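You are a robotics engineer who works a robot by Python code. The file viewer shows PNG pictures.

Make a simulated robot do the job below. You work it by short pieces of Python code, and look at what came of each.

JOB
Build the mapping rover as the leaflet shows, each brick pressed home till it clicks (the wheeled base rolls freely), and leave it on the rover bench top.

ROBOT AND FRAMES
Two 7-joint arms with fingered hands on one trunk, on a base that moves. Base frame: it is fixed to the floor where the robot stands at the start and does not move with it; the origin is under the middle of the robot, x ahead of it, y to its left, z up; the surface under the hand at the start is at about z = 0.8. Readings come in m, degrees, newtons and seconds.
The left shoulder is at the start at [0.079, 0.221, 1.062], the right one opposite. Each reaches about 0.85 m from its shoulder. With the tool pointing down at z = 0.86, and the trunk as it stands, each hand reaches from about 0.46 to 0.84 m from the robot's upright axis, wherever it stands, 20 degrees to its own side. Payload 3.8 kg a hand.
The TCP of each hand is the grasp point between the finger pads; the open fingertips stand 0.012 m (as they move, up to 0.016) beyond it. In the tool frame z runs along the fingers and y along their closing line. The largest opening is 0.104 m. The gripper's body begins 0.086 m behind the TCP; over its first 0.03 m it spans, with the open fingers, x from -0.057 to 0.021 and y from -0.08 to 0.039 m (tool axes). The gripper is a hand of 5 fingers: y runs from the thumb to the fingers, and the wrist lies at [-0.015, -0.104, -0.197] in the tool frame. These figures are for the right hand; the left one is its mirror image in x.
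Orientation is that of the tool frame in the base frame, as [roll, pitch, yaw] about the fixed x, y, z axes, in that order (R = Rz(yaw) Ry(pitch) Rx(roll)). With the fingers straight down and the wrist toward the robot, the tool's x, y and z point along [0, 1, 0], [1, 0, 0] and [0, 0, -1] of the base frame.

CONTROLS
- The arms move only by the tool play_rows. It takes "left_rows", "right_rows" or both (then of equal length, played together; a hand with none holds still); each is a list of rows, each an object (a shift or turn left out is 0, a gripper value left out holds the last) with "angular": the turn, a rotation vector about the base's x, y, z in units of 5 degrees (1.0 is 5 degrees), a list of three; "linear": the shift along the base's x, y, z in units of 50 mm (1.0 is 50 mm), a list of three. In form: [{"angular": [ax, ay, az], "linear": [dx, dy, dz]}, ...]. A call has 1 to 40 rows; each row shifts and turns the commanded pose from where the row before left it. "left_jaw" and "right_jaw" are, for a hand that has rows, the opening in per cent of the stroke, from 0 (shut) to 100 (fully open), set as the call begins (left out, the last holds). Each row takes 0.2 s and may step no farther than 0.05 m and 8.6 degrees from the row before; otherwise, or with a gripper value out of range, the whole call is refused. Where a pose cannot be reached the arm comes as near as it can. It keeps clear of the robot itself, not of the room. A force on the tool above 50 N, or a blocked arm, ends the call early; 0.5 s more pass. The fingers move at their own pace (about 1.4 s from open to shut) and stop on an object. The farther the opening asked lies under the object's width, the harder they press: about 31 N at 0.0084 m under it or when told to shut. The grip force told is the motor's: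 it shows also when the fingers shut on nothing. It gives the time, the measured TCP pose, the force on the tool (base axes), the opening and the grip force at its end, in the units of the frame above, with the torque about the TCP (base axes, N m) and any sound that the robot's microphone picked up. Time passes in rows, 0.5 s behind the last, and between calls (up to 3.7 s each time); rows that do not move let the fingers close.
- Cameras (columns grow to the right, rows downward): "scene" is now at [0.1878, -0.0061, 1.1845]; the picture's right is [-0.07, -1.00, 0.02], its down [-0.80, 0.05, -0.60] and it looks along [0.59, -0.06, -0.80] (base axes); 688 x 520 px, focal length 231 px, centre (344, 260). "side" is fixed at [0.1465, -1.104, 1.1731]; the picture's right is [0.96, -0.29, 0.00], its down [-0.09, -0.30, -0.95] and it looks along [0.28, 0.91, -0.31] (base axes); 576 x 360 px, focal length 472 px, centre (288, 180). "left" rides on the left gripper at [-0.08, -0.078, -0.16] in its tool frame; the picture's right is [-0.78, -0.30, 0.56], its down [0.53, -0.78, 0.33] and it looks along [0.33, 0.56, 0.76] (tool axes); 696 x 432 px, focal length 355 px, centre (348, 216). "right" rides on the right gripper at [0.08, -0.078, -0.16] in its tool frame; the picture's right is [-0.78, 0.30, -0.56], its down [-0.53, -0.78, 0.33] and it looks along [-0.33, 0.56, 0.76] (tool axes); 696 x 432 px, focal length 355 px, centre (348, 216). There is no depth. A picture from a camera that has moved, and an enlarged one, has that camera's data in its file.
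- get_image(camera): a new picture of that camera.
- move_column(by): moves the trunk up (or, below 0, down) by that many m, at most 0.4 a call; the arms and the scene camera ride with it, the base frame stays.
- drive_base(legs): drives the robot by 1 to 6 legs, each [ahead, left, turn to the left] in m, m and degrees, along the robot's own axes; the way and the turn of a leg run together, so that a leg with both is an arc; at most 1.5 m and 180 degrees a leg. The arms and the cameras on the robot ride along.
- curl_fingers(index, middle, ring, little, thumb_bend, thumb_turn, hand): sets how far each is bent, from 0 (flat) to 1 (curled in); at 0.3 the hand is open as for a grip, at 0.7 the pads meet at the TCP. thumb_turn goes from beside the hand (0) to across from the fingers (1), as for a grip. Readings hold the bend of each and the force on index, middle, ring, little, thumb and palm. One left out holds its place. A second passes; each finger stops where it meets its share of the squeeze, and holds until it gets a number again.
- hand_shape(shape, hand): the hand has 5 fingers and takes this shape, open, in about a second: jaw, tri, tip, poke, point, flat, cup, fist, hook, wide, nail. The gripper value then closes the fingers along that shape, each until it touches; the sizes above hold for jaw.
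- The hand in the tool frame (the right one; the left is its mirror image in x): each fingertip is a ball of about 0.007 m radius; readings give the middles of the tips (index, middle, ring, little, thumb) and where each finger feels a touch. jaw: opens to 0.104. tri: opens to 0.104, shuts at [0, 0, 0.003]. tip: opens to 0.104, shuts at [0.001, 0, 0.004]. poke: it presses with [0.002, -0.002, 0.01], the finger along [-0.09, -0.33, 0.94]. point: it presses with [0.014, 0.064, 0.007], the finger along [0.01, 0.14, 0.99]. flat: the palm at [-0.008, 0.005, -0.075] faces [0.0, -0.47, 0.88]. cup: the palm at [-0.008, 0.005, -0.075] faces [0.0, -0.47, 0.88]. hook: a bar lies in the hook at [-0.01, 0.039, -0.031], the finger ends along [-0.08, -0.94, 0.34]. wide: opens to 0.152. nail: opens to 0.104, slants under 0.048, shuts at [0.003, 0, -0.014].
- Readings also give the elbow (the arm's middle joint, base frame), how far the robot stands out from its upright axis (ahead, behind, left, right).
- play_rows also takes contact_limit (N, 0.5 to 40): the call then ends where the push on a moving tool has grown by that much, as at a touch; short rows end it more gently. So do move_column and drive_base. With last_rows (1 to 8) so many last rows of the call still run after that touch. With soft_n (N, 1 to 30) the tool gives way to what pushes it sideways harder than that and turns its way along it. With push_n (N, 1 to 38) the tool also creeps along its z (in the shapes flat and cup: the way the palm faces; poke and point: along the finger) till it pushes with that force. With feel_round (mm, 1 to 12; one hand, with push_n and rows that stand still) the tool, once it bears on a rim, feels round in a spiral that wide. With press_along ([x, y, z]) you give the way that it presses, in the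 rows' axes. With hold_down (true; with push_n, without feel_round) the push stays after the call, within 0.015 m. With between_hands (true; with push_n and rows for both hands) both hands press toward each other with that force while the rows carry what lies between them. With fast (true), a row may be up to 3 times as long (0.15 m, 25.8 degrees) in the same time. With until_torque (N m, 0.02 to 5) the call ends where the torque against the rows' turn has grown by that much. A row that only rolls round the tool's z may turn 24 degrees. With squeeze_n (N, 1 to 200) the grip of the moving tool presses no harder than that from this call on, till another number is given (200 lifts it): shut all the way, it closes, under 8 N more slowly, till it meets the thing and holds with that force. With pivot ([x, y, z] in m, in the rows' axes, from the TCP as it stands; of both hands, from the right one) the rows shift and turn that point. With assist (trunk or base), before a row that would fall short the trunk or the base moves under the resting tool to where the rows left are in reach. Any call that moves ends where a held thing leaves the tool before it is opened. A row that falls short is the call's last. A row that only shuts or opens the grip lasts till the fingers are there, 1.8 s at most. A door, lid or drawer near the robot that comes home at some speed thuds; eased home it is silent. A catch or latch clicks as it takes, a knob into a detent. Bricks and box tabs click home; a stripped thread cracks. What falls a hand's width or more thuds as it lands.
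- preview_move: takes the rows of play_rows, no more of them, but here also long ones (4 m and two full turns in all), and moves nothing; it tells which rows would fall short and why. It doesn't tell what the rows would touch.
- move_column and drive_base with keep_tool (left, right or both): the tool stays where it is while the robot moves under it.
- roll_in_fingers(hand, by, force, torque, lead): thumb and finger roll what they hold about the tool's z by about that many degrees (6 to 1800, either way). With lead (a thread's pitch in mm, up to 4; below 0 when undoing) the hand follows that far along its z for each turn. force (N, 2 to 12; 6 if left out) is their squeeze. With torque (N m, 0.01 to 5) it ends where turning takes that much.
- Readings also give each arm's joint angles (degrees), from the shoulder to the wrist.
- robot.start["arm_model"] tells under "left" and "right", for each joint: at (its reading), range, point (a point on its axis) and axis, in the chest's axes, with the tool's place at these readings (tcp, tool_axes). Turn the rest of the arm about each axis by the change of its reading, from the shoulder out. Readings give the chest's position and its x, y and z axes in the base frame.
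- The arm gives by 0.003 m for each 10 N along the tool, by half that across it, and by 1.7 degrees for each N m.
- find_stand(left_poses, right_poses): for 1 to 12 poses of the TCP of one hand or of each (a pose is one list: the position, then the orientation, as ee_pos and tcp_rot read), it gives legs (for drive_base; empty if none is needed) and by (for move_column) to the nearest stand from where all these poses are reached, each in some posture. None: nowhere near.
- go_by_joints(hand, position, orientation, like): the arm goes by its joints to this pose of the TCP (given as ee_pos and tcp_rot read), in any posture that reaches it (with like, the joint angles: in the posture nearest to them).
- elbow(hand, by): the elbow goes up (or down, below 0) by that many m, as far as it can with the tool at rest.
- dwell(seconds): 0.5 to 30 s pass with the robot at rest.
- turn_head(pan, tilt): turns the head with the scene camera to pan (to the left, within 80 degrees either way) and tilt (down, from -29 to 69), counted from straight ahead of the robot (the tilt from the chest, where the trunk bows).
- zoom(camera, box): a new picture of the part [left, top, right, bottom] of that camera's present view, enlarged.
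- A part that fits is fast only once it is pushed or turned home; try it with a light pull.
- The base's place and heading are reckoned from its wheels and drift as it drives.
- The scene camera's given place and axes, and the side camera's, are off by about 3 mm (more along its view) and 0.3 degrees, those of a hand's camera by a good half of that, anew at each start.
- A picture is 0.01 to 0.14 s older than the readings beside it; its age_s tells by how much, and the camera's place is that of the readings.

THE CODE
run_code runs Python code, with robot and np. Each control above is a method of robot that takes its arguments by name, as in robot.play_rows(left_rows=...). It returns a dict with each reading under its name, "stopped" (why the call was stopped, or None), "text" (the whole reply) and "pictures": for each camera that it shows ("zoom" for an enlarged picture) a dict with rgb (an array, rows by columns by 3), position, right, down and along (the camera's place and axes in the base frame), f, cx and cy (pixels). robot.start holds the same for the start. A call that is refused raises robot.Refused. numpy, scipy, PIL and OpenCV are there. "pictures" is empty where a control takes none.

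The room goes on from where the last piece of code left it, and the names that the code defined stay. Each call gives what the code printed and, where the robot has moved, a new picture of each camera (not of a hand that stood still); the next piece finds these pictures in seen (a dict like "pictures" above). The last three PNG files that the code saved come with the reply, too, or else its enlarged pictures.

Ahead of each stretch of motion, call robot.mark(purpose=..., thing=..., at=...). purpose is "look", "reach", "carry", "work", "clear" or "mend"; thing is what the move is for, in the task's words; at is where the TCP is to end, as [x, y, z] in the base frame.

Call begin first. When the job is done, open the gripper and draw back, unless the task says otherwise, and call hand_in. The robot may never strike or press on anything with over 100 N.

Request:
begin()

```text
The code runs in /workdir/runs/start0.
t: 0.0
left_ee_pos: [0.4632, 0.1799, 1.0384]
left_tcp_rot: [180.0, 0.1, 90.0]
left_ft_force: [0.1, -0.4, -0.4]
left_torque: [0.02, 0.01, 0.0]
left_opening: 0.1038
left_finger_force: 0.1
left_shape: jaw
left_bend: [0.3, 0.3, 0.3, 0.3, 0.3, 0.97]
left_finger forces: [0.0, 0.0, 0.1, 0.1, 0.0, 0.1]
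left_fingertips: [[-0.0058, 0.0574, 0.0023], [0.011, 0.0589, 0.0043], [0.0277, 0.0597, 0.0011], [0.0425, 0.0567, -0.0187], [0.0002, -0.0594, 0.0021]]
left_joint angles: [84.7, 48.4, -33.8, 127.2, 65.8, -115.2, 55.6]
left_elbow: [0.2807, 0.4307, 1.0147]
right_ee_pos: [0.443, -0.2258, 1.1192]
right_tcp_rot: [-180.0, -0.1, 90.0]
right_ft_force: [0.5, 0.0, 0.0]
right_torque: [0.0, 0.01, -0.01]
right_opening: 0.1035
right_finger_force: 0.1
right_shape: jaw
right_bend: [0.3, 0.3, 0.3, 0.3, 0.3, 0.97]
right_finger forces: [0.0, 0.0, 0.1, 0.0, 0.0, 0.0]
right_fingertips: [[0.0054, 0.0574, 0.0037], [-0.0107, 0.0583, 0.0043], [-0.0278, 0.0593, 0.0001], [-0.0427, 0.0569, -0.0196], [0.0003, -0.0596, 0.0018]]
right_joint angles: [12.3, 121.9, 40.2, 119.9, 110.0, -75.5, 47.9]
right_elbow: [0.1047, -0.4597, 1.2315]
trunk travel left (down, up): [-0.15, 0.306]
robot x, y, heading: [-0.0018, 0.0033, 0.1]
stands out: [0.539, 0.316, 0.506, 0.538]
chest position: [0.041, -0.0009, 1.0712]
chest axes: [[0.97, 0.0, -0.243], [0.0, 1.0, 0.0], [0.243, 0.0, 0.97]]
head pan, tilt: [-4.1, 39.3]
at 0 s; pictures: scene, right, left, side
```

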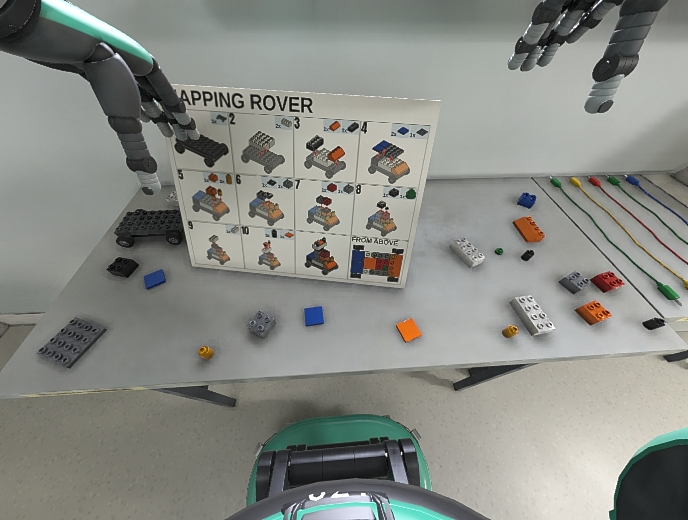

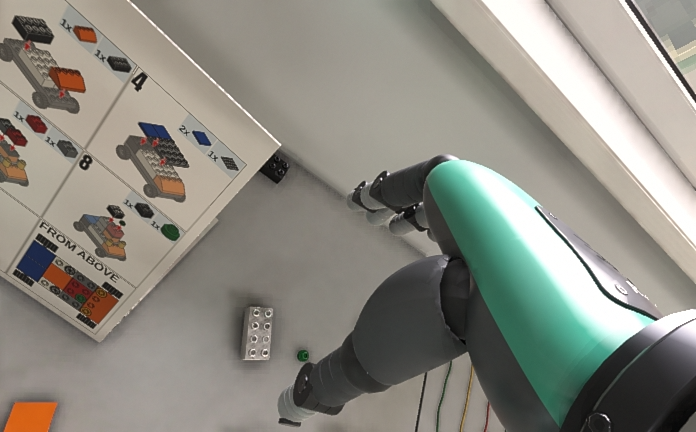

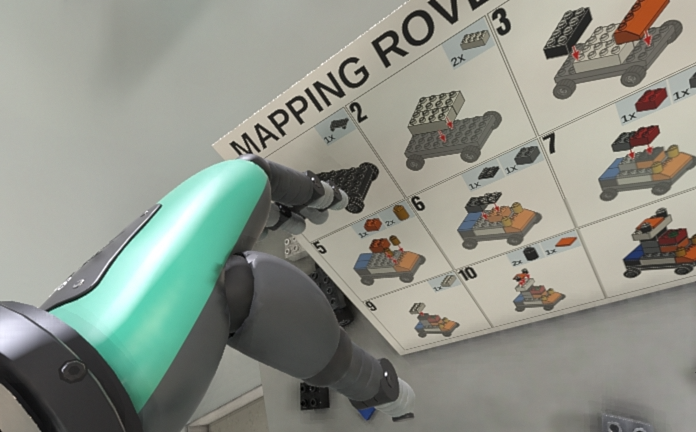

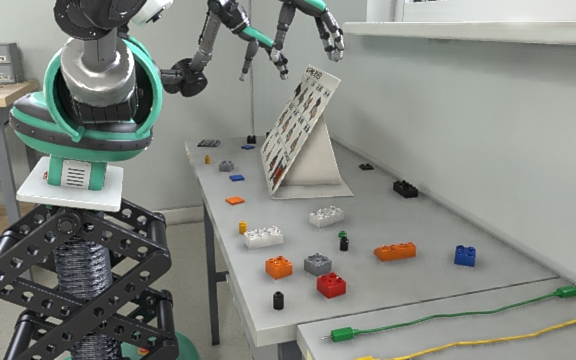

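```python
from PIL import Image
import os
print(os.getcwd(), robot.start.keys())
def sv(p,name):
    Image.fromarray(np.asarray(p['rgb']).astype(np.uint8)).save(name)
def zoom(cam,box,name=None):
    r=robot.zoom(camera=cam,box=box)
    p=r['pictures']['zoom']
    if name: sv(p,name)
    return p
p=zoom('scene',[165,80,445,292],'z0.png'); print(p['rgb'].shape,{k:v for k,v in p.items() if k!='rgb'})
p=zoom('scene',[170,105,300,205],'z1.png')
p=zoom('scene',[290,110,430,205],'z2.png')
```

```text
/workdir/runs/start0 dict_keys(['stopped', 'text', 't', 'left_ee_pos', 'left_tcp_rot', 'left_ft_force', 'left_torque', 'left_opening', 'left_finger_force', 'left_shape', 'left_bend', 'left_finger forces', 'left_fingertips', 'left_joint angles', 'left_elbow', 'right_ee_pos', 'right_tcp_rot', 'right_ft_force', 'right_torque', 'right_opening', 'right_finger_force', 'right_shape', 'right_bend', 'right_finger forces', 'right_fingertips', 'right_joint angles', 'right_elbow', 'trunk travel left (down, up)', 'robot x, y, heading', 'stands out', 'chest position', 'chest axes', 'head pan, tilt', 'pictures', 'arm_model'])
(520, 688, 3) {'position': array([ 0.1878, -0.0061,  1.1845]), 'right': array([-0.069 , -0.9975,  0.0173]), 'down': array([-0.801 ,  0.0451, -0.597 ]), 'along': array([ 0.5947, -0.055 , -0.8021]), 'f': 565.5, 'cx': 439.7, 'cy': 441.5, 'age_s': 0.084}
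at 0 s; pictures: z0.png, z1.png, z2.png
```

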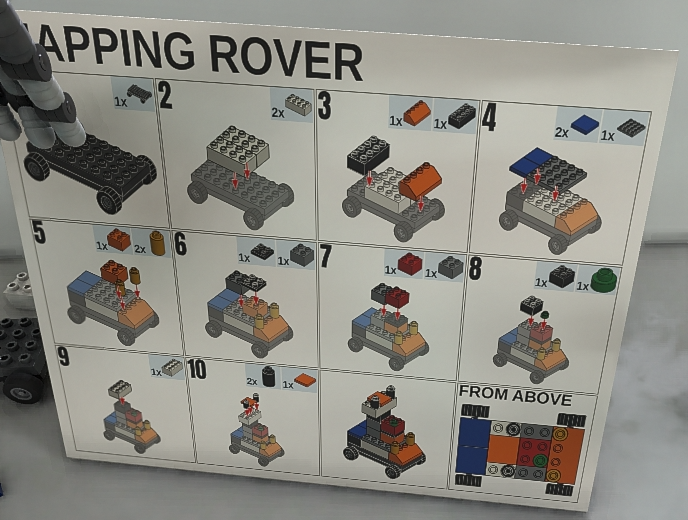

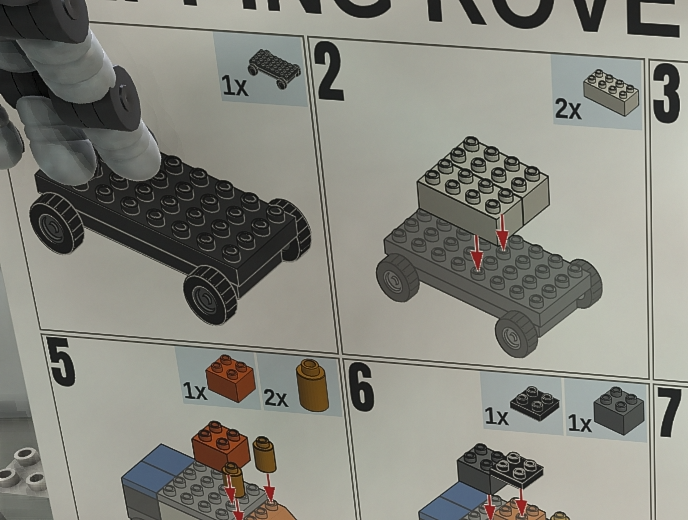

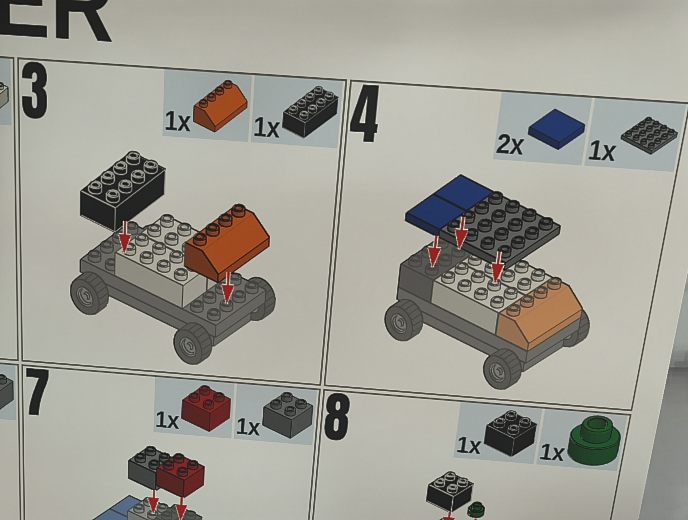

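```python
p=zoom('scene',[176,166,244,226],'z0.png')
p=zoom('scene',[232,170,300,230],'z1.png')
p=zoom('scene',[290,175,358,235],'z2.png')
```

```text
at 0 s; pictures: z0.png, z1.png, z2.png
```

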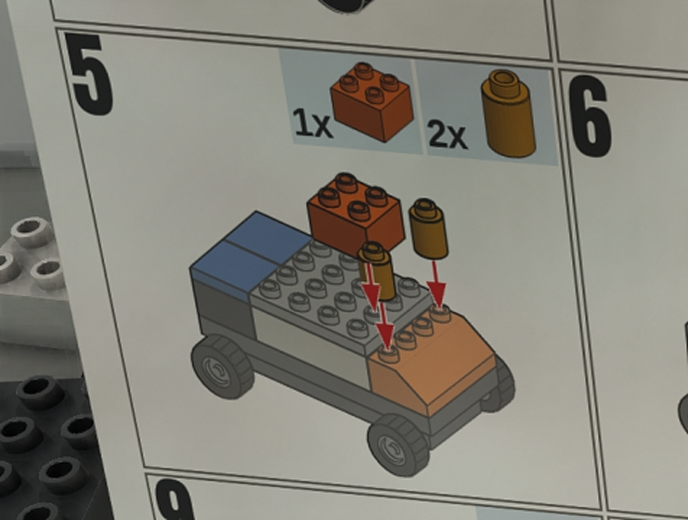

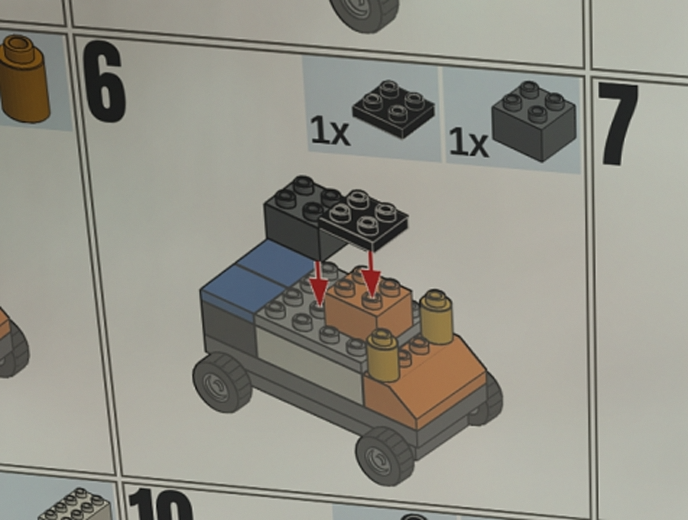

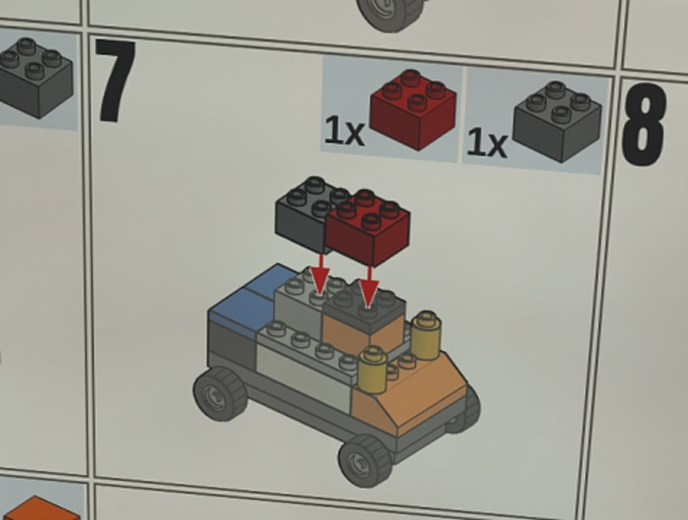

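```python
p=zoom('scene',[350,180,422,240],'z0.png')
p=zoom('scene',[184,218,246,272],'z1.png')
p=zoom('scene',[238,222,300,276],'z2.png')
```

```text
at 0 s; pictures: z0.png, z1.png, z2.png
```

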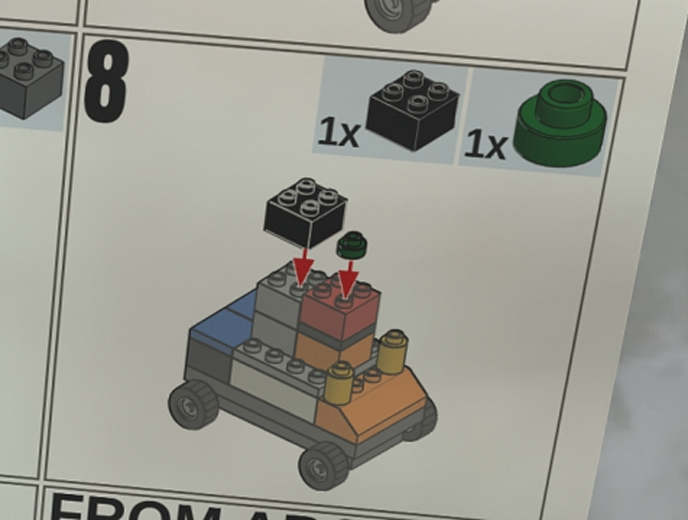

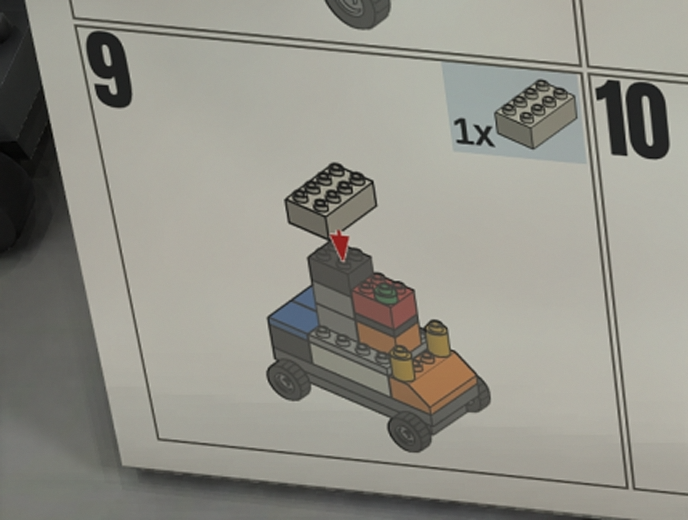

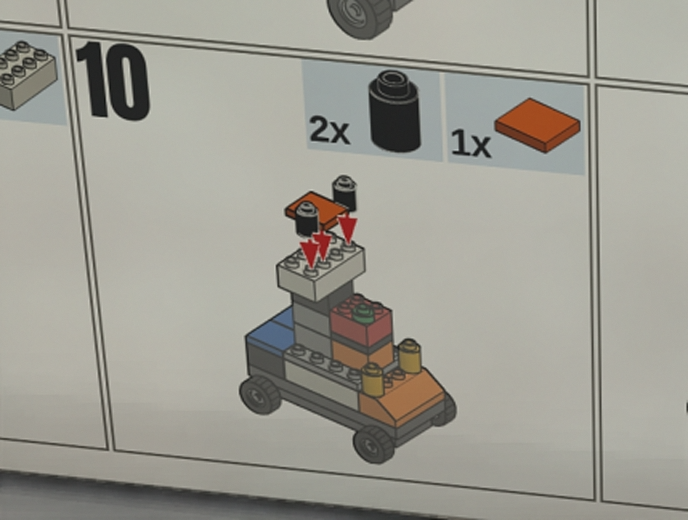

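```python
p=zoom('scene',[292,228,354,282],'z0.png')
p=zoom('scene',[344,232,412,288],'z1.png')
p=zoom('right',[0,215,135,340],'z2.png')
```

```text
at 0 s; pictures: z0.png, z1.png, z2.png
```

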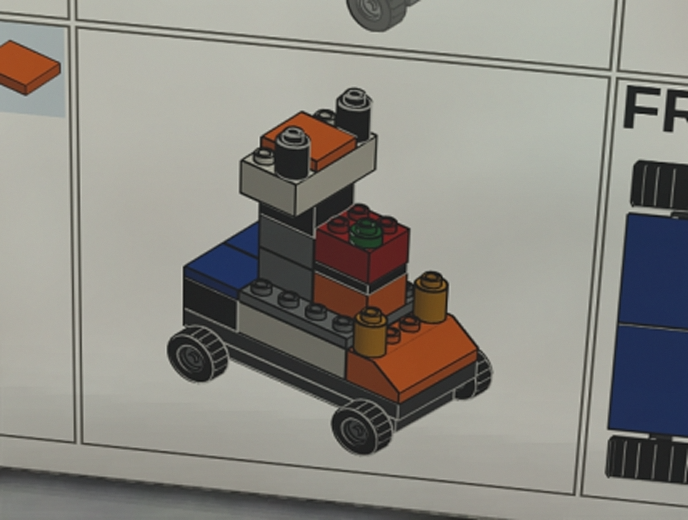

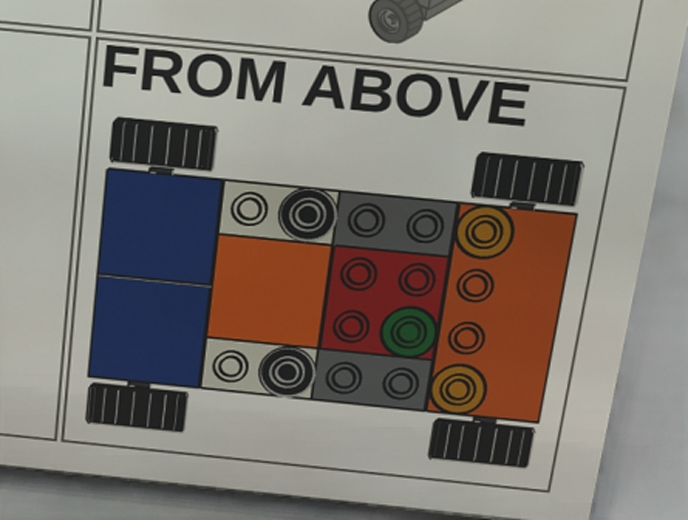

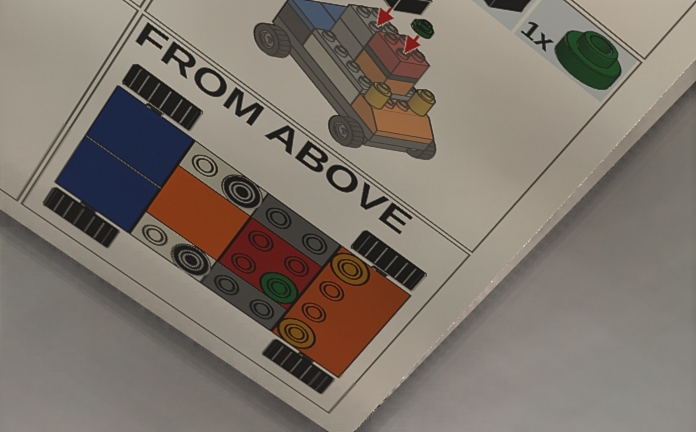

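```python
p=zoom('scene',[20,180,240,390],'z0.png')
p=zoom('scene',[440,170,688,360],'z1.png')
p=zoom('side',[180,100,420,260],'z2.png')
```

```text
at 0 s; pictures: z0.png, z1.png, z2.png
```

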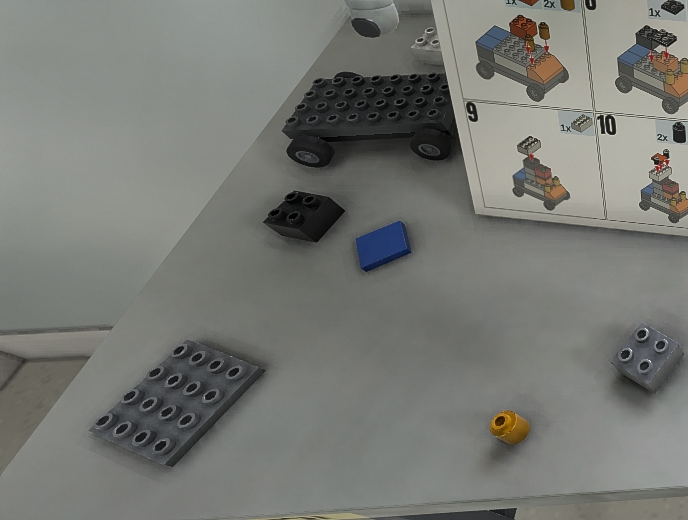

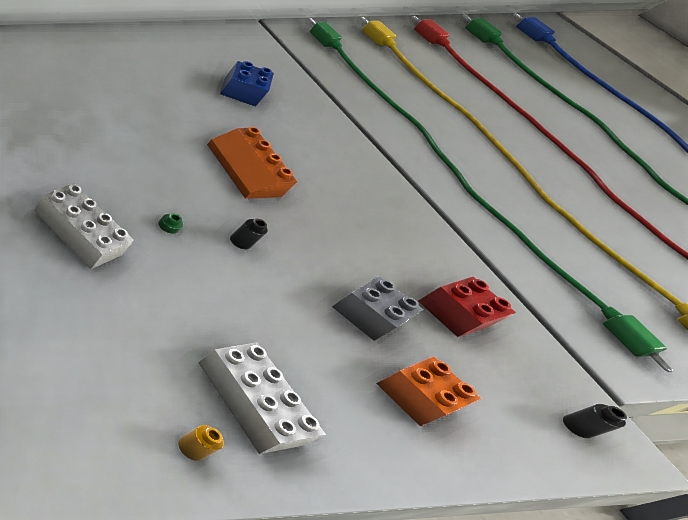

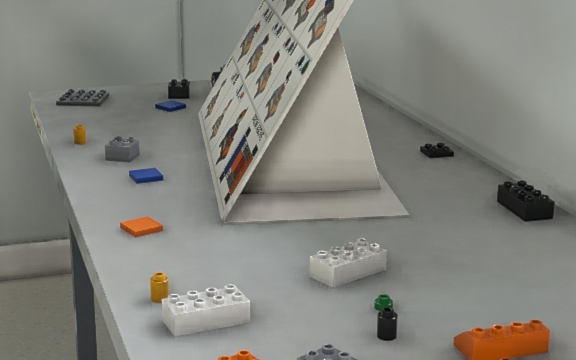

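```python
p=zoom('left',[250,200,450,432],'z0.png')
p=zoom('scene',[180,280,440,400],'z1.png')
p=zoom('side',[180,110,290,190],'z2.png')
print(robot.start['arm_model'])
```

```text
{'left': {'at': [84.69, 48.39, -33.81, 127.24, 65.77, -115.17, 55.57], 'range': [[-66.0, 170.0], [-23.0, 147.0], [-147.0, 147.0], [2.0, 144.0], [-164.0, 164.0], [-115.0, 115.0], [-172.0, 172.0]], 'point': [[0.0397, 0.1521, 0.0002], [0.0397, 0.2211, 0.0002], [0.0976, 0.2866, -0.0052], [0.2473, 0.4285, 0.0056], [0.2707, 0.3612, 0.0881], [0.2686, 0.1946, 0.2365], [0.3114, 0.1946, 0.2019]], 'axis': [[0.0, -1.0, 0.0], [0.0924, 0.0, 0.9957], [-0.6612, -0.7477, 0.0613], [0.5672, -0.5518, -0.6114], [0.0093, 0.7466, -0.6652], [-0.5182, -0.5653, -0.6418], [-0.778, -0.0001, 0.6283]], 'slides': [False, False, False, False, False, False, False], 'tcp': [0.4179, 0.1797, 0.0705], 'tool_axes': [[0.0, 1.0, 0.0001], [0.97, 0.0, 0.2432], [0.2432, 0.0001, -0.97]]}, 'right': {'at': [12.3, 121.94, 40.19, 119.87, 110.05, -75.52, 47.93], 'range': [[-66.0, 170.0], [-23.0, 147.0], [-147.0, 147.0], [2.0, 144.0], [-164.0, 164.0], [-115.0, 115.0], [-172.0, 172.0]], 'point': [[0.0397, -0.1521, 0.0002], [0.0397, -0.2211, 0.0002], [0.0298, -0.2954, 0.0455], [0.0254, -0.4588, 0.1718], [0.0949, -0.4001, 0.2318], [0.2292, -0.2398, 0.3094], [0.272, -0.2398, 0.2748]], 'axis': [[0.0, -1.0, 0.0], [-0.977, 0.0, -0.2132], [-0.1128, -0.8486, 0.5168], [-0.7687, 0.4041, 0.4958], [0.6021, 0.7187, 0.3478], [0.4662, -0.6701, 0.5776], [0.7781, -0.0001, -0.6281]], 'slides': [False, False, False, False, False, False, False], 'tcp': [0.3785, -0.2249, 0.1435], 'tool_axes': [[0.0001, 1.0, 0.0001], [0.9699, -0.0001, 0.2434], [0.2434, 0.0, -0.9699]]}}
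at 0 s; pictures: z0.png, z1.png, z2.png
```

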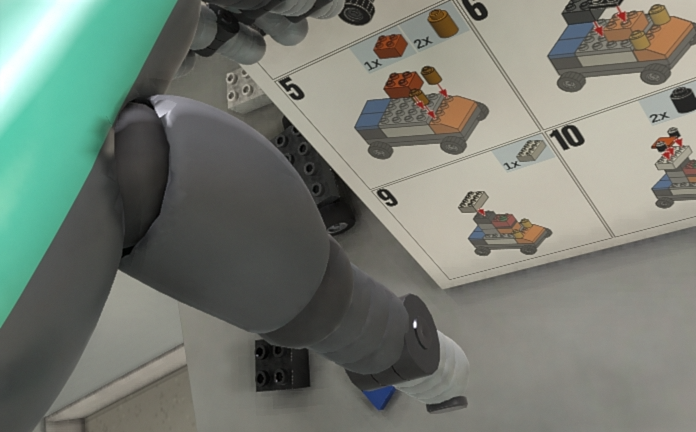

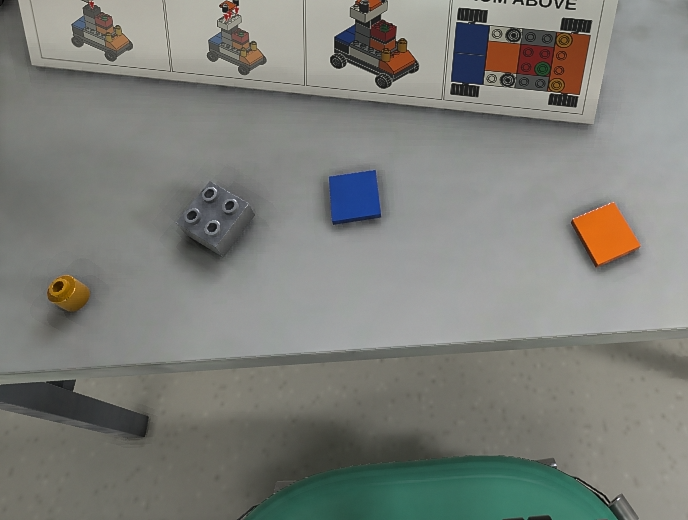

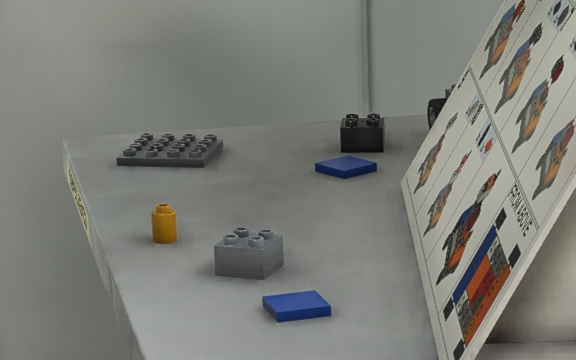

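```python
import cv2, pickle, json
from scipy.spatial.transform import Rotation as Rot
from scipy.optimize import least_squares, minimize
def ray(p,u,v):
    d=np.array(p['along'])+np.array(p['right'])*(u-p['cx'])/p['f']+np.array(p['down'])*(v-p['cy'])/p['f']
    return np.array(p['position'],float),d/np.linalg.norm(d)
def proj(p,X):
    X=np.asarray(X,float)-np.array(p['position'])
    z=X@np.array(p['along'])
    return np.stack([p['cx']+p['f']*(X@np.array(p['right']))/z,p['cy']+p['f']*(X@np.array(p['down']))/z],-1)
def onz(p,u,v,z):
    o,d=ray(p,u,v); return o+d*(z-o[2])/d[2]
def tri(*obs):
    A=np.zeros((3,3));b=np.zeros(3);R=[]
    for p,u,v in obs:
        o,d=ray(p,u,v);M=np.eye(3)-np.outer(d,d);A+=M;b+=M@o;R.append((o,M))
    X=np.linalg.solve(A,b)
    return X,[round(float(np.linalg.norm(M@(X-o)))*1000,2) for o,M in R]
np.set_printoptions(precision=4,suppress=True,linewidth=160)
S0=robot.start['pictures']
for k,p in S0.items(): print(k,{a:b for a,b in p.items() if a!='rgb'})
sc,sd=S0['scene'],S0['side']
print('orange tile',tri((sc,408.5,329.5),(sd,235,199.5)))
print('blue tile',tri((sc,314,315.5),(sd,236.5,177)))
print('green',tri((sc,499.5,251),(sd,343,233)))
print('black plate', onz(sd,366.5,167,0.805),'black 2x4',onz(sd,405,186,0.82), onz(S0['right'],275,165,0.82))
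def zat(cam,X,half,name=None,pic=None):
    p=pic or robot.get_image(camera=cam)['pictures'][cam]
    u,v=proj(p,X); H,W=p['rgb'].shape[:2]
    hh=half*H/W
    l=min(max(0,u-half),W-2*half);t=min(max(0,v-hh),H-2*hh)
    return zoom(cam,[int(round(l)),int(round(t)),int(round(l+2*half)),int(round(t+2*hh))],name)
za=zoom('scene',[490,280,605,366],'z0.png')
zb=zoom('side',[225,205,321,265],'z1.png')
zc=zoom('side',[330,140,426,200],'z2.png')
```

```text
scene {'position': array([ 0.1878, -0.0061,  1.1845]), 'right': array([-0.069 , -0.9975,  0.0173]), 'down': array([-0.801 ,  0.0451, -0.597 ]), 'along': array([ 0.5947, -0.055 , -0.8021]), 'f': 230.6, 'cx': 344.0, 'cy': 260.0, 'age_s': 0.084}
right {'position': array([ 0.3641, -0.1442,  1.2779]), 'right': array([ 0.2952, -0.7759,  0.5575]), 'down': array([-0.7766, -0.5348, -0.333 ]), 'along': array([ 0.5565, -0.3347, -0.7604]), 'f': 355.2, 'cx': 348.0, 'cy': 216.0, 'age_s': 0.079}
left {'position': array([0.3844, 0.0989, 1.198 ]), 'right': array([-0.2954, -0.7761, -0.5571]), 'down': array([-0.7769,  0.5345, -0.3326]), 'along': array([ 0.5559,  0.3346, -0.7609]), 'f': 355.2, 'cx': 348.0, 'cy': 216.0, 'age_s': 0.092}
side {'position': array([ 0.1465, -1.104 ,  1.1731]), 'right': array([ 0.9572, -0.2896,  0.    ]), 'down': array([-0.0903, -0.2985, -0.9501]), 'along': array([ 0.2751,  0.9094, -0.3118]), 'f': 472.0, 'cx': 288.0, 'cy': 180.0, 'age_s': 0.075}
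orange tile (array([ 0.3178, -0.1305,  0.8053]), [0.37, 0.37])
blue tile (array([0.352 , 0.0281, 0.8059]), [0.11, 0.11])
green (array([ 0.4752, -0.3667,  0.806 ]), [1.19, 1.19])
black plate [0.7094 0.0165 0.805 ] black 2x4 [ 0.7039 -0.1949  0.82  ] [ 0.7003 -0.1987  0.82  ]
at 0 s; pictures: z0.png, z1.png, z2.png
```

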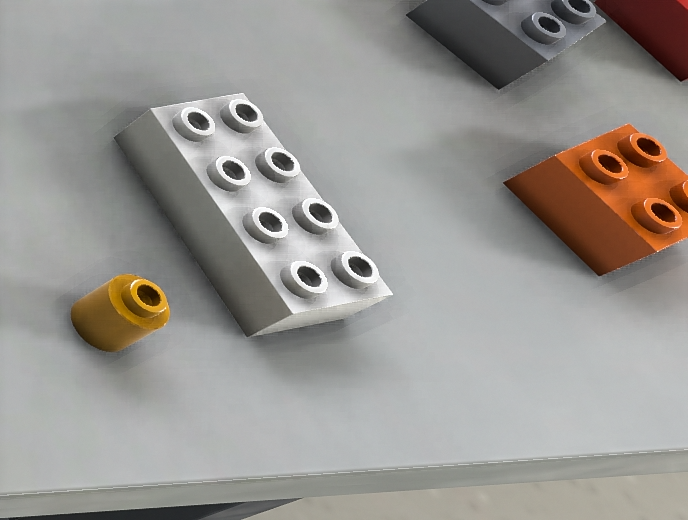

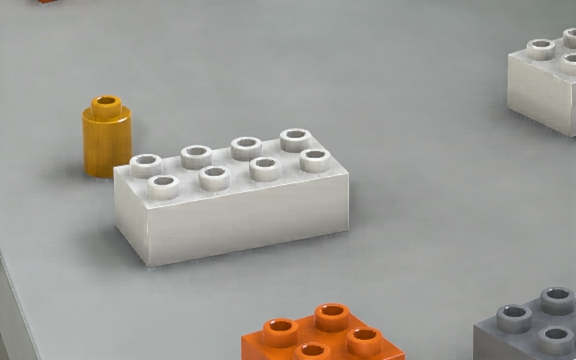

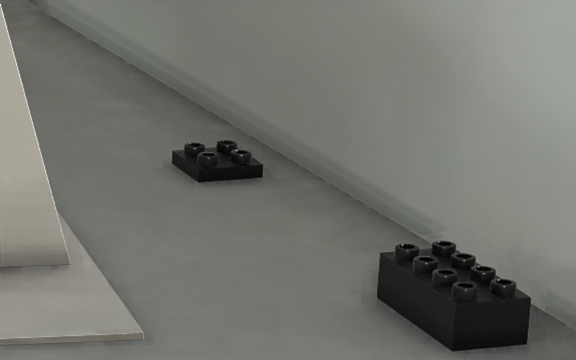

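```python
pts={}
pairs=[((197,121),(295,134)),((244,113),(315,155)),((307,277),(146,160)),((359,267),(163,182)),((149,295),(106,101)),
       ((152,108),None),((392,293),(149,207)),((293,313),(113,167)),((245,94),(349,172))]
for a,b in pairs:
    if b: 
        X,e=tri((za,*a),(zb,*b)); print(X,e)
print('bottom corners',onz(zb,149,266,0.8),onz(zb,349,231,0.8),onz(za,247,337,0.8),onz(za,114,138,0.8))
# leaflet
print('leaflet BR',tri((sc,405.5,288),(sd,273,198)),' TR',tri((sc,441,100.5),(sd,340.5,80.5)))
print('leaflet BL',onz(sc,191.5,267,0.8), 'TL', tri((sc,172,84),(sd,309,63)), tri((S0['left'],212,145),(sd,309,63)))
print('foot',onz(sd,353,195,0.8))
print('bench front',onz(sc,0,396,0.8),onz(sc,344,372,0.8),onz(sc,688,348,0.8),'left edge',onz(sc,140,185,0.8),onz(sc,0,372,0.8),'back',onz(sc,450,180,0.8),onz(sc,531,177,0.8))
z1=zoom('side',[290,0,576,180],'z0.png')
z2=zoom('scene',[100,160,215,250],'z1.png')
z3=zoom('side',[150,120,300,360],'z2.png')
```

```text
[ 0.3514 -0.3395  0.8226] [0.02, 0.02]
[ 0.3533 -0.3553  0.8222] [0.04, 0.04]
[ 0.3039 -0.3448  0.8225] [0.11, 0.11]
[ 0.3056 -0.361   0.8224] [0.07, 0.07]
[ 0.3015 -0.2981  0.8227] [0.05, 0.05]
[ 0.2993 -0.3692  0.8188] [0.16, 0.16]
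[ 0.2954 -0.3384  0.8187] [0.16, 0.16]
[ 0.3614 -0.3628  0.8187] [0.36, 0.36]
bottom corners [ 0.299  -0.3692  0.8   ] [ 0.3614 -0.3638  0.8   ] [ 0.2952 -0.3383  0.8   ] [ 0.3575 -0.3311  0.8   ]
leaflet BR (array([ 0.3997, -0.1446,  0.804 ]), [2.14, 2.14])  TR (array([ 0.5455, -0.1677,  1.0623]), [0.22, 0.22])
leaflet BL [0.4726 0.2741 0.8   ] TL (array([0.6067, 0.2116, 1.0673]), [2.46, 2.46]) (array([0.618 , 0.2463, 1.0648]), [2.72, 2.72])
foot [ 0.5873 -0.1657  0.8   ]
bench front [0.2612 0.4695 0.8   ] [ 0.2602 -0.0178  0.8   ] [ 0.2591 -0.5904  0.8   ] left edge [0.7531 0.4953 0.8   ] [0.2939 0.4943 0.8   ] back [ 0.7386 -0.3527  0.8   ] [ 0.7426 -0.5965  0.8   ]
at 0 s; pictures: z0.png, z1.png, z2.png
```

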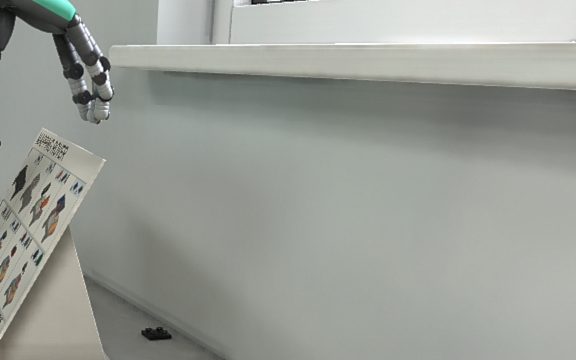

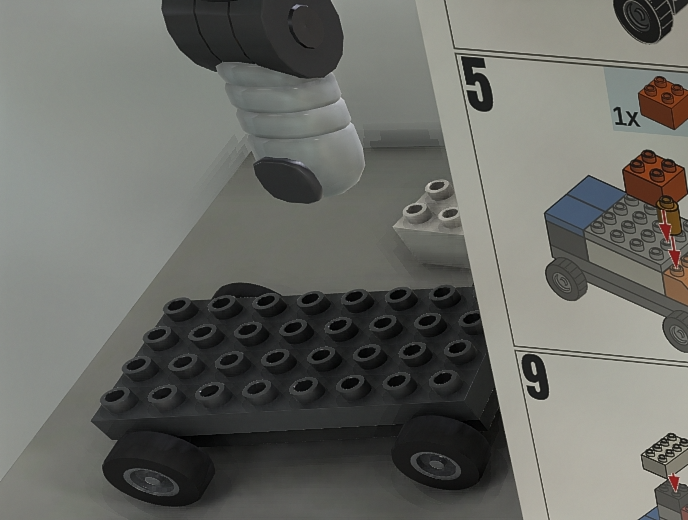

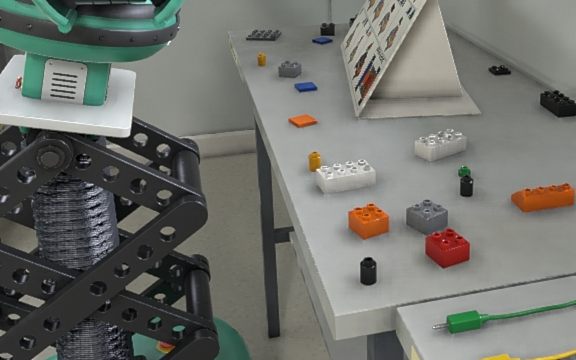

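```python
import time
zr=zoom('right',[380,0,696,300],'z0.png')
zr2=zoom('right',[200,120,400,260],'z1.png')
zs=zoom('side',[300,0,420,75],'z2.png')
```

```text
at 0 s; pictures: z0.png, z1.png, z2.png
```

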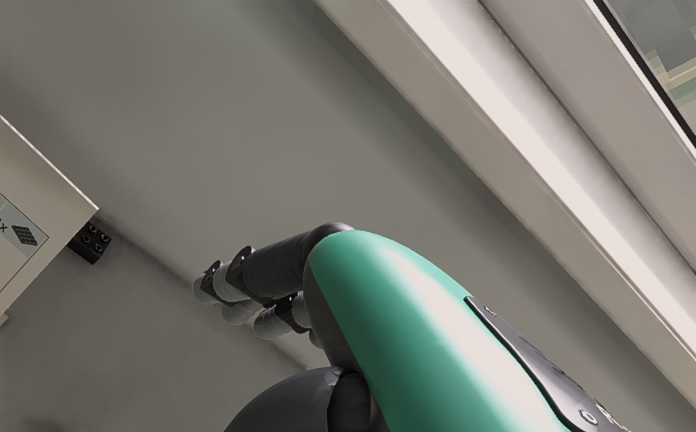

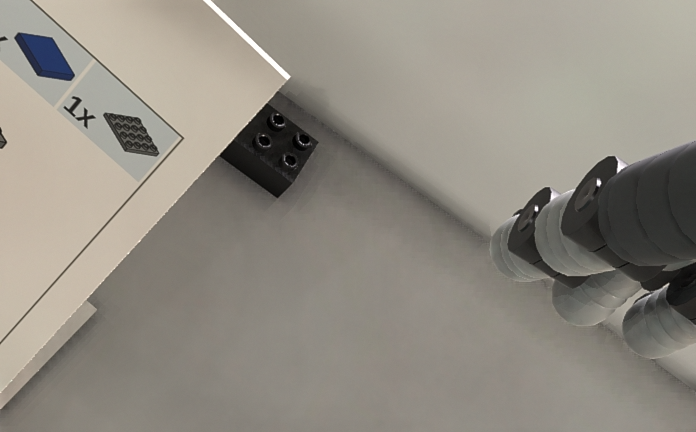

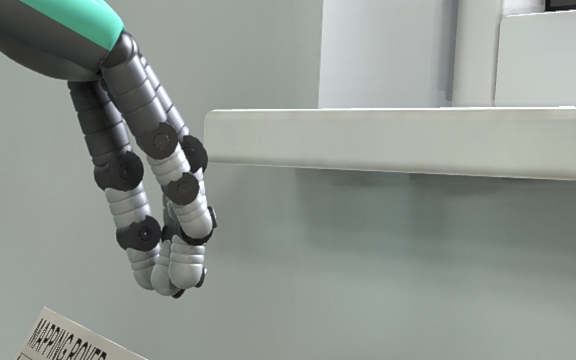

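```python
def line_y(o1,o2):
    # line along y seen in two cameras -> x,z
    A=[];b=[]
    for p,u,v in (o1,o2):
        o,d=ray(p,u,v); n=np.array([d[2],-d[0]]); A.append(n); b.append(n@o[[0,2]])
    return np.linalg.solve(np.array(A),np.array(b))
print('sill bottom',line_y((zr,312,0),(zs,576,180)),line_y((zr,696,405),(zs,208,162)))
print('sill top',line_y((zr,386,0),(zs,576,108)),line_y((zr,696,355),(zs,212,110)))
print('bench back',onz(zr2,290,100,0.8),onz(zr2,480,240,0.8), onz(zc,300,165,0.8),onz(zc,100,50,0.8))
print('foot corner',onz(zr2,97,310,0.803), onz(zc,145,340,0.8), 'strut foot',onz(zc,71,264,0.803))
o,d=ray(zs,206,135); print('sill end',o+d*(0.72-o[0])/d[0])
o,d=ray(zs,320,100); print('window reveal',o+d*(0.76-o[0])/d[0])
AM=robot.start['arm_model']
def rotm(ax,a): return Rot.from_rotvec(np.asarray(ax)/np.linalg.norm(ax)*a).as_matrix()
def fk_chest(side,q,full=False):
    m=AM[side];R=np.eye(3);t=np.zeros(3);P=[]
    for i in range(7):
        p=np.array(m['point'][i]);Ri=rotm(m['axis'][i],np.radians(q[i]-m['at'][i]))
        P.append(R@p+t)
        t=R@(p-Ri@p)+t;R=R@Ri
    tcp=R@np.array(m['tcp'])+t; Rt=R@np.array(m['tool_axes']).T
    return (tcp,Rt,P) if full else (tcp,Rt)
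C0=np.array(robot.start['chest position']);CR0=np.array(robot.start['chest axes']).T
for s in('left','right'):
    t,R,P=fk_chest(s,robot.start[s+'_joint angles'],True)
    print(s,C0+CR0@t,(CR0@R).round(3),[C0+CR0@p for p in P])
print(robot.start['text'])
```

```text
sill bottom [0.692  1.1492] [0.6898 1.1503]
sill top [0.6894 1.178 ] [0.6823 1.1787]
bench back [ 0.7438 -0.1994  0.8   ] [ 0.7406 -0.3324  0.8   ] [0.7505 0.0165 0.8   ] [0.7483 0.2398 0.8   ]
foot corner [ 0.5797 -0.1731  0.803 ] [ 0.5852 -0.1768  0.8   ] strut foot [ 0.5902 -0.0929  0.803 ]
sill end [0.72   0.2372 1.1647]
window reveal [0.76   0.1648 1.1844]
left [0.4635 0.179  1.0381] [[-0.001  1.    -0.001]
 [ 1.     0.001 -0.   ]
 [-0.    -0.001 -1.   ]] [array([0.0796, 0.1512, 1.0617]), array([0.0796, 0.2202, 1.0617]), array([0.1344, 0.2857, 1.0425]), array([0.2822, 0.4276, 1.0166]), array([0.325 , 0.3604, 1.0909]), array([0.3592, 0.1939, 1.2355]), array([0.3922, 0.1939, 1.1915])]
right [ 0.4431 -0.2258  1.1184] [[-0.001  1.     0.001]
 [ 1.     0.001 -0.   ]
 [-0.     0.001 -1.   ]] [array([ 0.0796, -0.153 ,  1.0617]), array([ 0.0796, -0.222 ,  1.0617]), array([ 0.081 , -0.2963,  1.108 ]), array([ 0.1074, -0.4598,  1.2315]), array([ 0.1894, -0.4011,  1.2728]), array([ 0.3384, -0.2408,  1.3155]), array([ 0.3716, -0.2407,  1.2716])]
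t: 0.0
left_ee_pos: [0.4632, 0.1799, 1.0384]
left_tcp_rot: [180.0, 0.1, 90.0]
left_ft_force: [0.1, -0.4, -0.4]
left_torque: [0.02, 0.01, 0.0]
left_opening: 0.1038
left_finger_force: 0.1
left_shape: jaw
left_bend: [0.3, 0.3, 0.3, 0.3, 0.3, 0.97]
left_finger forces: [0.0, 0.0, 0.1, 0.1, 0.0, 0.1]
left_fingertips: [[-0.0058, 0.0574, 0.0023], [0.011, 0.0589, 0.0043], [0.0277, 0.0597, 0.0011], [0.0425, 0.0567, -0.0187], [0.0002, -0.0594, 0.0021]]
left_joint angles: [84.7, 48.4, -33.8, 127.2, 65.8, -115.2, 55.6]
left_elbow: [0.2807, 0.4307, 1.0147]
right_ee_pos: [0.443, -0.2258, 1.1192]
right_tcp_rot: [-180.0, -0.1, 90.0]
right_ft_force: [0.5, 0.0, 0.0]
right_torque: [0.0, 0.01, -0.01]
right_opening: 0.1035
right_finger_force: 0.1
right_shape: jaw
right_bend: [0.3, 0.3, 0.3, 0.3, 0.3, 0.97]
right_finger forces: [0.0, 0.0, 0.1, 0.0, 0.0, 0.0]
right_fingertips: [[0.0054, 0.0574, 0.0037], [-0.0107, 0.0583, 0.0043], [-0.0278, 0.0593, 0.0001], [-0.0427, 0.0569, -0.0196], [0.0003, -0.0596, 0.0018]]
right_joint angles: [12.3, 121.9, 40.2, 119.9, 110.0, -75.5, 47.9]
right_elbow: [0.1047, -0.4597, 1.2315]
trunk travel left (down, up): [-0.15, 0.306]
robot x, y, heading: [-0.0018, 0.0033, 0.1]
stands out: [0.539, 0.316, 0.506, 0.538]
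chest position: [0.041, -0.0009, 1.0712]
chest axes: [[0.97, 0.0, -0.243], [0.0, 1.0, 0.0], [0.243, 0.0, 0.97]]
head pan, tilt: [-4.1, 39.3]
at 0 s; pictures: none, as the robot has not moved
```

```python
from scipy import ndimage as ndi
PIT=0.016; HB=0.0192; HP=0.0064; HS=0.0036; RS=0.0048; RI=0.0031; GAP=0.0002
def circ(c,r,n=20):
    a=np.linspace(0,2*np.pi,n,endpoint=False)
    P=np.c_[c[0]+r*np.cos(a),c[1]+r*np.sin(a),np.full(n,c[2])]
    T=np.c_[-np.sin(a),np.cos(a),np.zeros(n)]
    return P,T
def seg(a,b,step=0.002):
    a=np.array(a,float);b=np.array(b,float);L=np.linalg.norm(b-a);n=max(2,int(L/step))
    s=(np.arange(n)+0.5)/n
    return a+s[:,None]*(b-a),np.tile((b-a)/L,(n,1))
def model(kind,nx,ny,h,camloc,studs=True,bottom=True,skip=()):
    # origin: middle of underside. camloc: camera position in the part's frame
    Ps=[];Ts=[]
    def add(pt): Ps.append(pt[0]);Ts.append(pt[1])
    if kind=='round':
        r=PIT/2-GAP
        P,T=circ((0,0,h),r,40); d=camloc[:2]/np.linalg.norm(camloc[:2])
        add((P,T))
        P,T=circ((0,0,0),r,40); m=(P[:,:2]@d)>0
        if bottom: add((P[m],T[m]))
        for s in(1,-1):
            e=s*r*np.array([-d[1],d[0]]); add(seg([e[0],e[1],0],[e[0],e[1],h],0.0012))
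        add(circ((0,0,h+HS),RS,28));add(circ((0,0,h+HS),RI,24))
    else:
        a=nx*PIT/2-GAP;b=ny*PIT/2-GAP
        C=[(-a,-b),(a,-b),(a,b),(-a,b)];N=[(0,-1),(1,0),(0,1),(-1,0)]
        vis=[(camloc[0]-C[i][0])*N[i][0]+(camloc[1]-C[i][1])*N[i][1]>0 for i in range(4)]
        if kind=='slope':   # studs on the -x row, slope toward +x
            Ct=[(-a,-b),(0,-b),(0,b),(-a,b)]
            for i in range(4): add(seg((*Ct[i],h),(*Ct[(i+1)%4],h)))
            lip=0.0034
            for s,i in((-1,0),(1,2)):
                add(seg((0,s*b,h),(a,s*b,lip))) if (vis[i] or vis[1] or camloc[2]>abs(camloc[0])) else None
            for i in range(4):
                if vis[i] and bottom: add(seg((*C[i],0),(*C[(i+1)%4],0)))
            for j in range(ny):
                c=(-PIT/2,(j-(ny-1)/2)*PIT,h+HS); add(circ(c,RS));add(circ(c,RI,16))
        else:
            for i in range(4):
                add(seg((*C[i],h),(*C[(i+1)%4],h)))
                if vis[i] and bottom: add(seg((*C[i],0),(*C[(i+1)%4],0)))
                if (vis[i] or vis[i-1]) and bottom: add(seg((*C[i],0),(*C[i],h)))
            if studs:
                for i in range(nx):
                    for j in range(ny):
                        if (i,j) in skip: continue
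                        c=((i-(nx-1)/2)*PIT,(j-(ny-1)/2)*PIT,h+HS); add(circ(c,RS));add(circ(c,RI,16))
    return np.vstack(Ps),np.vstack(Ts)
def grad(p,sig=1.2):
    key=('g',sig)
    if key not in p:
        im=np.sqrt(np.asarray(p['rgb'],np.float32)+4)*16
        gx=ndi.gaussian_filter(im,(sig,sig,0),order=(0,1,0));gy=ndi.gaussian_filter(im,(sig,sig,0),order=(1,0,0))
        p[key]=(gx*sig,gy*sig)
    return p[key]
def samp(g,uv):
    sh=uv.shape[:-1];u=uv.reshape(-1,2).astype(np.float32)-0.5
    n=len(u);w=1000;pad=(-n)%w
    u=np.vstack([u,np.zeros((pad,2),np.float32)]).reshape(-1,w,2)
    r=cv2.remap(g,u[...,0].copy(),u[...,1].copy(),cv2.INTER_LINEAR,borderMode=cv2.BORDER_CONSTANT).reshape(-1,3)[:n]
    return r.reshape(*sh,3)
def edges2d(p,P,T):
    uv=proj(p,P);t=proj(p,P+T*1e-4)-uv;t/=np.linalg.norm(t,axis=-1,keepdims=True)+1e-12
    return uv,np.stack([-t[...,1],t[...,0]],-1)
def strength(p,uv,n,sig):
    gx,gy=grad(p,sig)
    return np.linalg.norm(samp(gx,uv)*n[...,0:1]+samp(gy,uv)*n[...,1:2],axis=-1)
def Rz(deg): return Rot.from_euler('z',deg,degrees=True).as_matrix()
def worldmodel(spec,pos,R,p):
    cl=R.T@(np.array(p['position'])-pos)
    if callable(spec): P,T=spec(cl)
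    else: P,T=model(spec['kind'],spec['nx'],spec['ny'],spec['h'],cl,spec.get('studs',True),spec.get('bottom',True),spec.get('skip',()))
    return P,T
def coarse(spec,pics,pos,yaw,rxy=0.006,ryaw=10,sxy=0.001,syaw=2.5,sig=2.0):
    best=(-1,None,None);g=np.arange(-rxy,rxy+1e-9,sxy);D=np.array([(a,b,0) for a in g for b in g])
    for y in np.arange(yaw-ryaw,yaw+ryaw+1e-9,syaw):
        R=Rz(y);tot=0
        for p in pics:
            P,T=worldmodel(spec,np.array(pos),R,p);P=P@R.T+pos;T=T@R.T
            uv,n=edges2d(p,P[None]+D[:,None],T[None])
            tot=tot+np.minimum(strength(p,uv,n,sig),12).mean(1)
        i=np.argmax(tot)
        if tot[i]>best[0]: best=(tot[i],np.array(pos)+D[i],y)
    return best[1],best[2],best[0]
def matches(p,Pw,Tw,k,sig=1.0,thr=2.0):
    uv,n=edges2d(p,Pw,Tw);s=np.arange(-k,k+0.01,0.25)
    S=strength(p,uv[:,None]+s[None,:,None]*n[:,None],np.repeat(n[:,None],len(s),1),sig)
    loc=np.zeros_like(S,bool);loc[:,1:-1]=(S[:,1:-1]>=S[:,:-2])&(S[:,1:-1]>S[:,2:])
    W=np.where(loc,np.minimum(S,25)*np.exp(-0.5*(s/(0.7*k))**2),0)
    i=W.argmax(1);r=np.arange(len(i));ok=(W[r,i]>0)&(S[r,i]>thr)
    H,Wd=p['rgb'].shape[:2];ok&=(uv[:,0]>k)&(uv[:,0]<Wd-k)&(uv[:,1]>k)&(uv[:,1]<H-k)
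    if 'mask' in p: ok&=p['mask'][np.clip(uv[:,1].astype(int),0,H-1),np.clip(uv[:,0].astype(int),0,Wd-1)]
    return uv+s[i][:,None]*n,n,ok,np.sqrt(np.minimum(S[r,i],12)/12)
def refine(spec,pics,pos,R,free='xyw',ks=(6,4,3,2.5,2),prior=None):
    pos=np.array(pos,float);idx=['xyzrpw'.index(c) for c in free]
    pos0=pos.copy();R0=R.copy()
    for k in ks:
        M=[]
        for p in pics:
            P,T=worldmodel(spec,pos,R,p);tg,n,ok,w=matches(p,P@R.T+pos,T@R.T,k)
            M.append((p,P[ok],tg[ok],n[ok],w[ok],len(P)))
        def unp(x):
            v=np.zeros(6);v[idx]=x
            return pos+v[:3]*1e-3,Rot.from_rotvec(np.radians(v[3:])).as_matrix()@R
        def res(x):
            t,Q=unp(x)
            r=[((proj(p,P@Q.T+t)-tg)*n).sum(1)*w for p,P,tg,n,w,_ in M]
            return np.concatenate(r)
        s=least_squares(res,np.zeros(len(idx)),loss='cauchy',f_scale=0.7)
        pos,R=unp(s.x)
    r=s.fun
    try: sd_=np.sqrt(np.diag(np.linalg.inv(s.jac.T@s.jac)))*1.0
    except: sd_=None
    info=dict(n=len(r),N=sum(m[5] for m in M),med=round(float(np.median(abs(r))),2),inl=round(float((abs(r)<0.7).sum()/sum(m[5] for m in M)),2),sd=sd_,M=M)
    return pos,R,info
def yawof(R): return np.degrees(np.arctan2(R[1,0],R[0,0]))
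def overlay(p,items,name=None,scale=1,crop=None):
    im=np.ascontiguousarray(np.asarray(p['rgb']).astype(np.uint8))
    im=((im/255.)**0.75*255).astype(np.uint8)
    if scale!=1: im=cv2.resize(im,None,fx=scale,fy=scale,interpolation=cv2.INTER_CUBIC)
    cols=[(255,0,255),(0,255,0),(0,255,255),(255,255,0)]
    for j,(spec,pos,R) in enumerate(items):
        P,T=worldmodel(spec,np.array(pos),R,p)
        for u,v in (proj(p,P@R.T+pos)*scale-0.5):
            if abs(u)<5000 and abs(v)<5000: cv2.circle(im,(int(u*16),int(v*16)),12,cols[j%4],-1,cv2.LINE_AA,4)
    if name: Image.fromarray(im).save(name)
    return im
def B(nx,ny,h=HB,**k): return dict(kind='box',nx=nx,ny=ny,h=h,**k)
SPEC=dict(w24=B(4,2),b22=B(2,2),p22=B(2,2,HP),t22=B(2,2,HP,studs=False),p44=B(4,4,HP),r1=dict(kind='round',nx=1,ny=1,h=HB),rp=dict(kind='round',nx=1,ny=1,h=HP),slope=dict(kind='slope',nx=2,ny=4,h=HB))
init={'whiteA':('w24',(533,314),0.82),'whiteB':('w24',(469,249),0.82),'slope':('slope',(529,228),0.812),'grey2':('b22',(578,279),0.82),'red':('b22',(611,279),0.82),'orange':('b22',(597,310),0.82),
'amber2':('r1',(513,329),0.822),'blackr1':('r1',(530,253),0.822),'blackr2':('r1',(660,322),0.822),'green':('rp',(500,250),0.809),'otile':('t22',(409,330),0.806),'btile2':('t22',(314,315),0.806),
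'grey1':('b22',(260,321),0.82),'amber1':('r1',(203,351),0.822),'plate':('p44',(71,342),0.807),'btile1':('t22',(154,278),0.806),'black22':('b22',(118,264),0.82),'blue':('b22',(529,197),0.82)}
PARTS={};tiles=[]
for nm,(k,uv,z) in init.items():
    X=onz(sc,*uv,z);X[2]=0.7995
    p=zat('scene',X+[0,0,0.01],57,pic=sc)
    rnd=SPEC[k]['kind']=='round'
    ry=0 if rnd else (180 if k=='slope' else 90 if k=='w24' else 45)
    pos,y,s=coarse(SPEC[k],[p],X,0,0.007,ry,0.001,3)
    pos,R,inf=refine(SPEC[k],[p],pos,Rz(y),'xy' if rnd else 'xyw')
    PARTS[nm]=dict(k=k,pos=pos,yaw=yawof(R),pic=p)
    print(nm,pos,round(yawof(R),1),inf['inl'],inf['med'])
    im=overlay(p,[(SPEC[k],pos,R)]);u,v=proj(p,pos+[0,0,0.01]).astype(int)
    im=np.pad(im,((160,160),(160,160),(0,0)));tiles.append(im[v:v+320,u:u+320])
Image.fromarray(np.vstack([np.hstack(tiles[i:i+3]) for i in(0,3,6)])).save('a.png')
Image.fromarray(np.vstack([np.hstack(tiles[i:i+3]) for i in(9,12,15)])).save('b.png')
```

```text
whiteA [ 0.3286 -0.3506  0.7995] 6.4 0.51 0.51
whiteB [ 0.4726 -0.2914  0.7995] 21.8 0.53 0.52
slope [ 0.5307 -0.4606  0.7995] 89.5 0.5 0.47
grey2 [ 0.3872 -0.4724  0.7995] 23.4 0.51 0.55
red [ 0.3847 -0.5376  0.7995] 13.2 0.49 0.51
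orange [ 0.3254 -0.4636  0.7995] 16.4 0.44 0.72
amber2 [ 0.3015 -0.2984  0.7995] 0.0 0.42 0.73
blackr1 [ 0.4563 -0.417   0.7995] 0.0 0.52 0.62
blackr2 [ 0.2992 -0.5559  0.7995] 0.0 0.54 0.61
green [ 0.4747 -0.3676  0.7995] 0.0 0.58 0.55
otile [ 0.3172 -0.1313  0.7995] 18.5 0.69 0.27
btile2 [0.3523 0.0284 0.7995] 5.6 0.68 0.32
grey1 [0.3402 0.1143 0.7995] -32.3 0.56 0.52
amber1 [0.3    0.194  0.7995] 0.0 0.6 0.46
plate [0.3334 0.4133 0.7995] -21.9 0.48 0.73
btile1 [0.4455 0.3319 0.7995] 29.6 0.6 0.5
black22 [0.4727 0.3981 0.7995] -15.3 0.52 0.52
blue [ 0.6301 -0.5138  0.7995] -38.0 0.58 0.48
at 0 s; pictures: a.png, b.png
```

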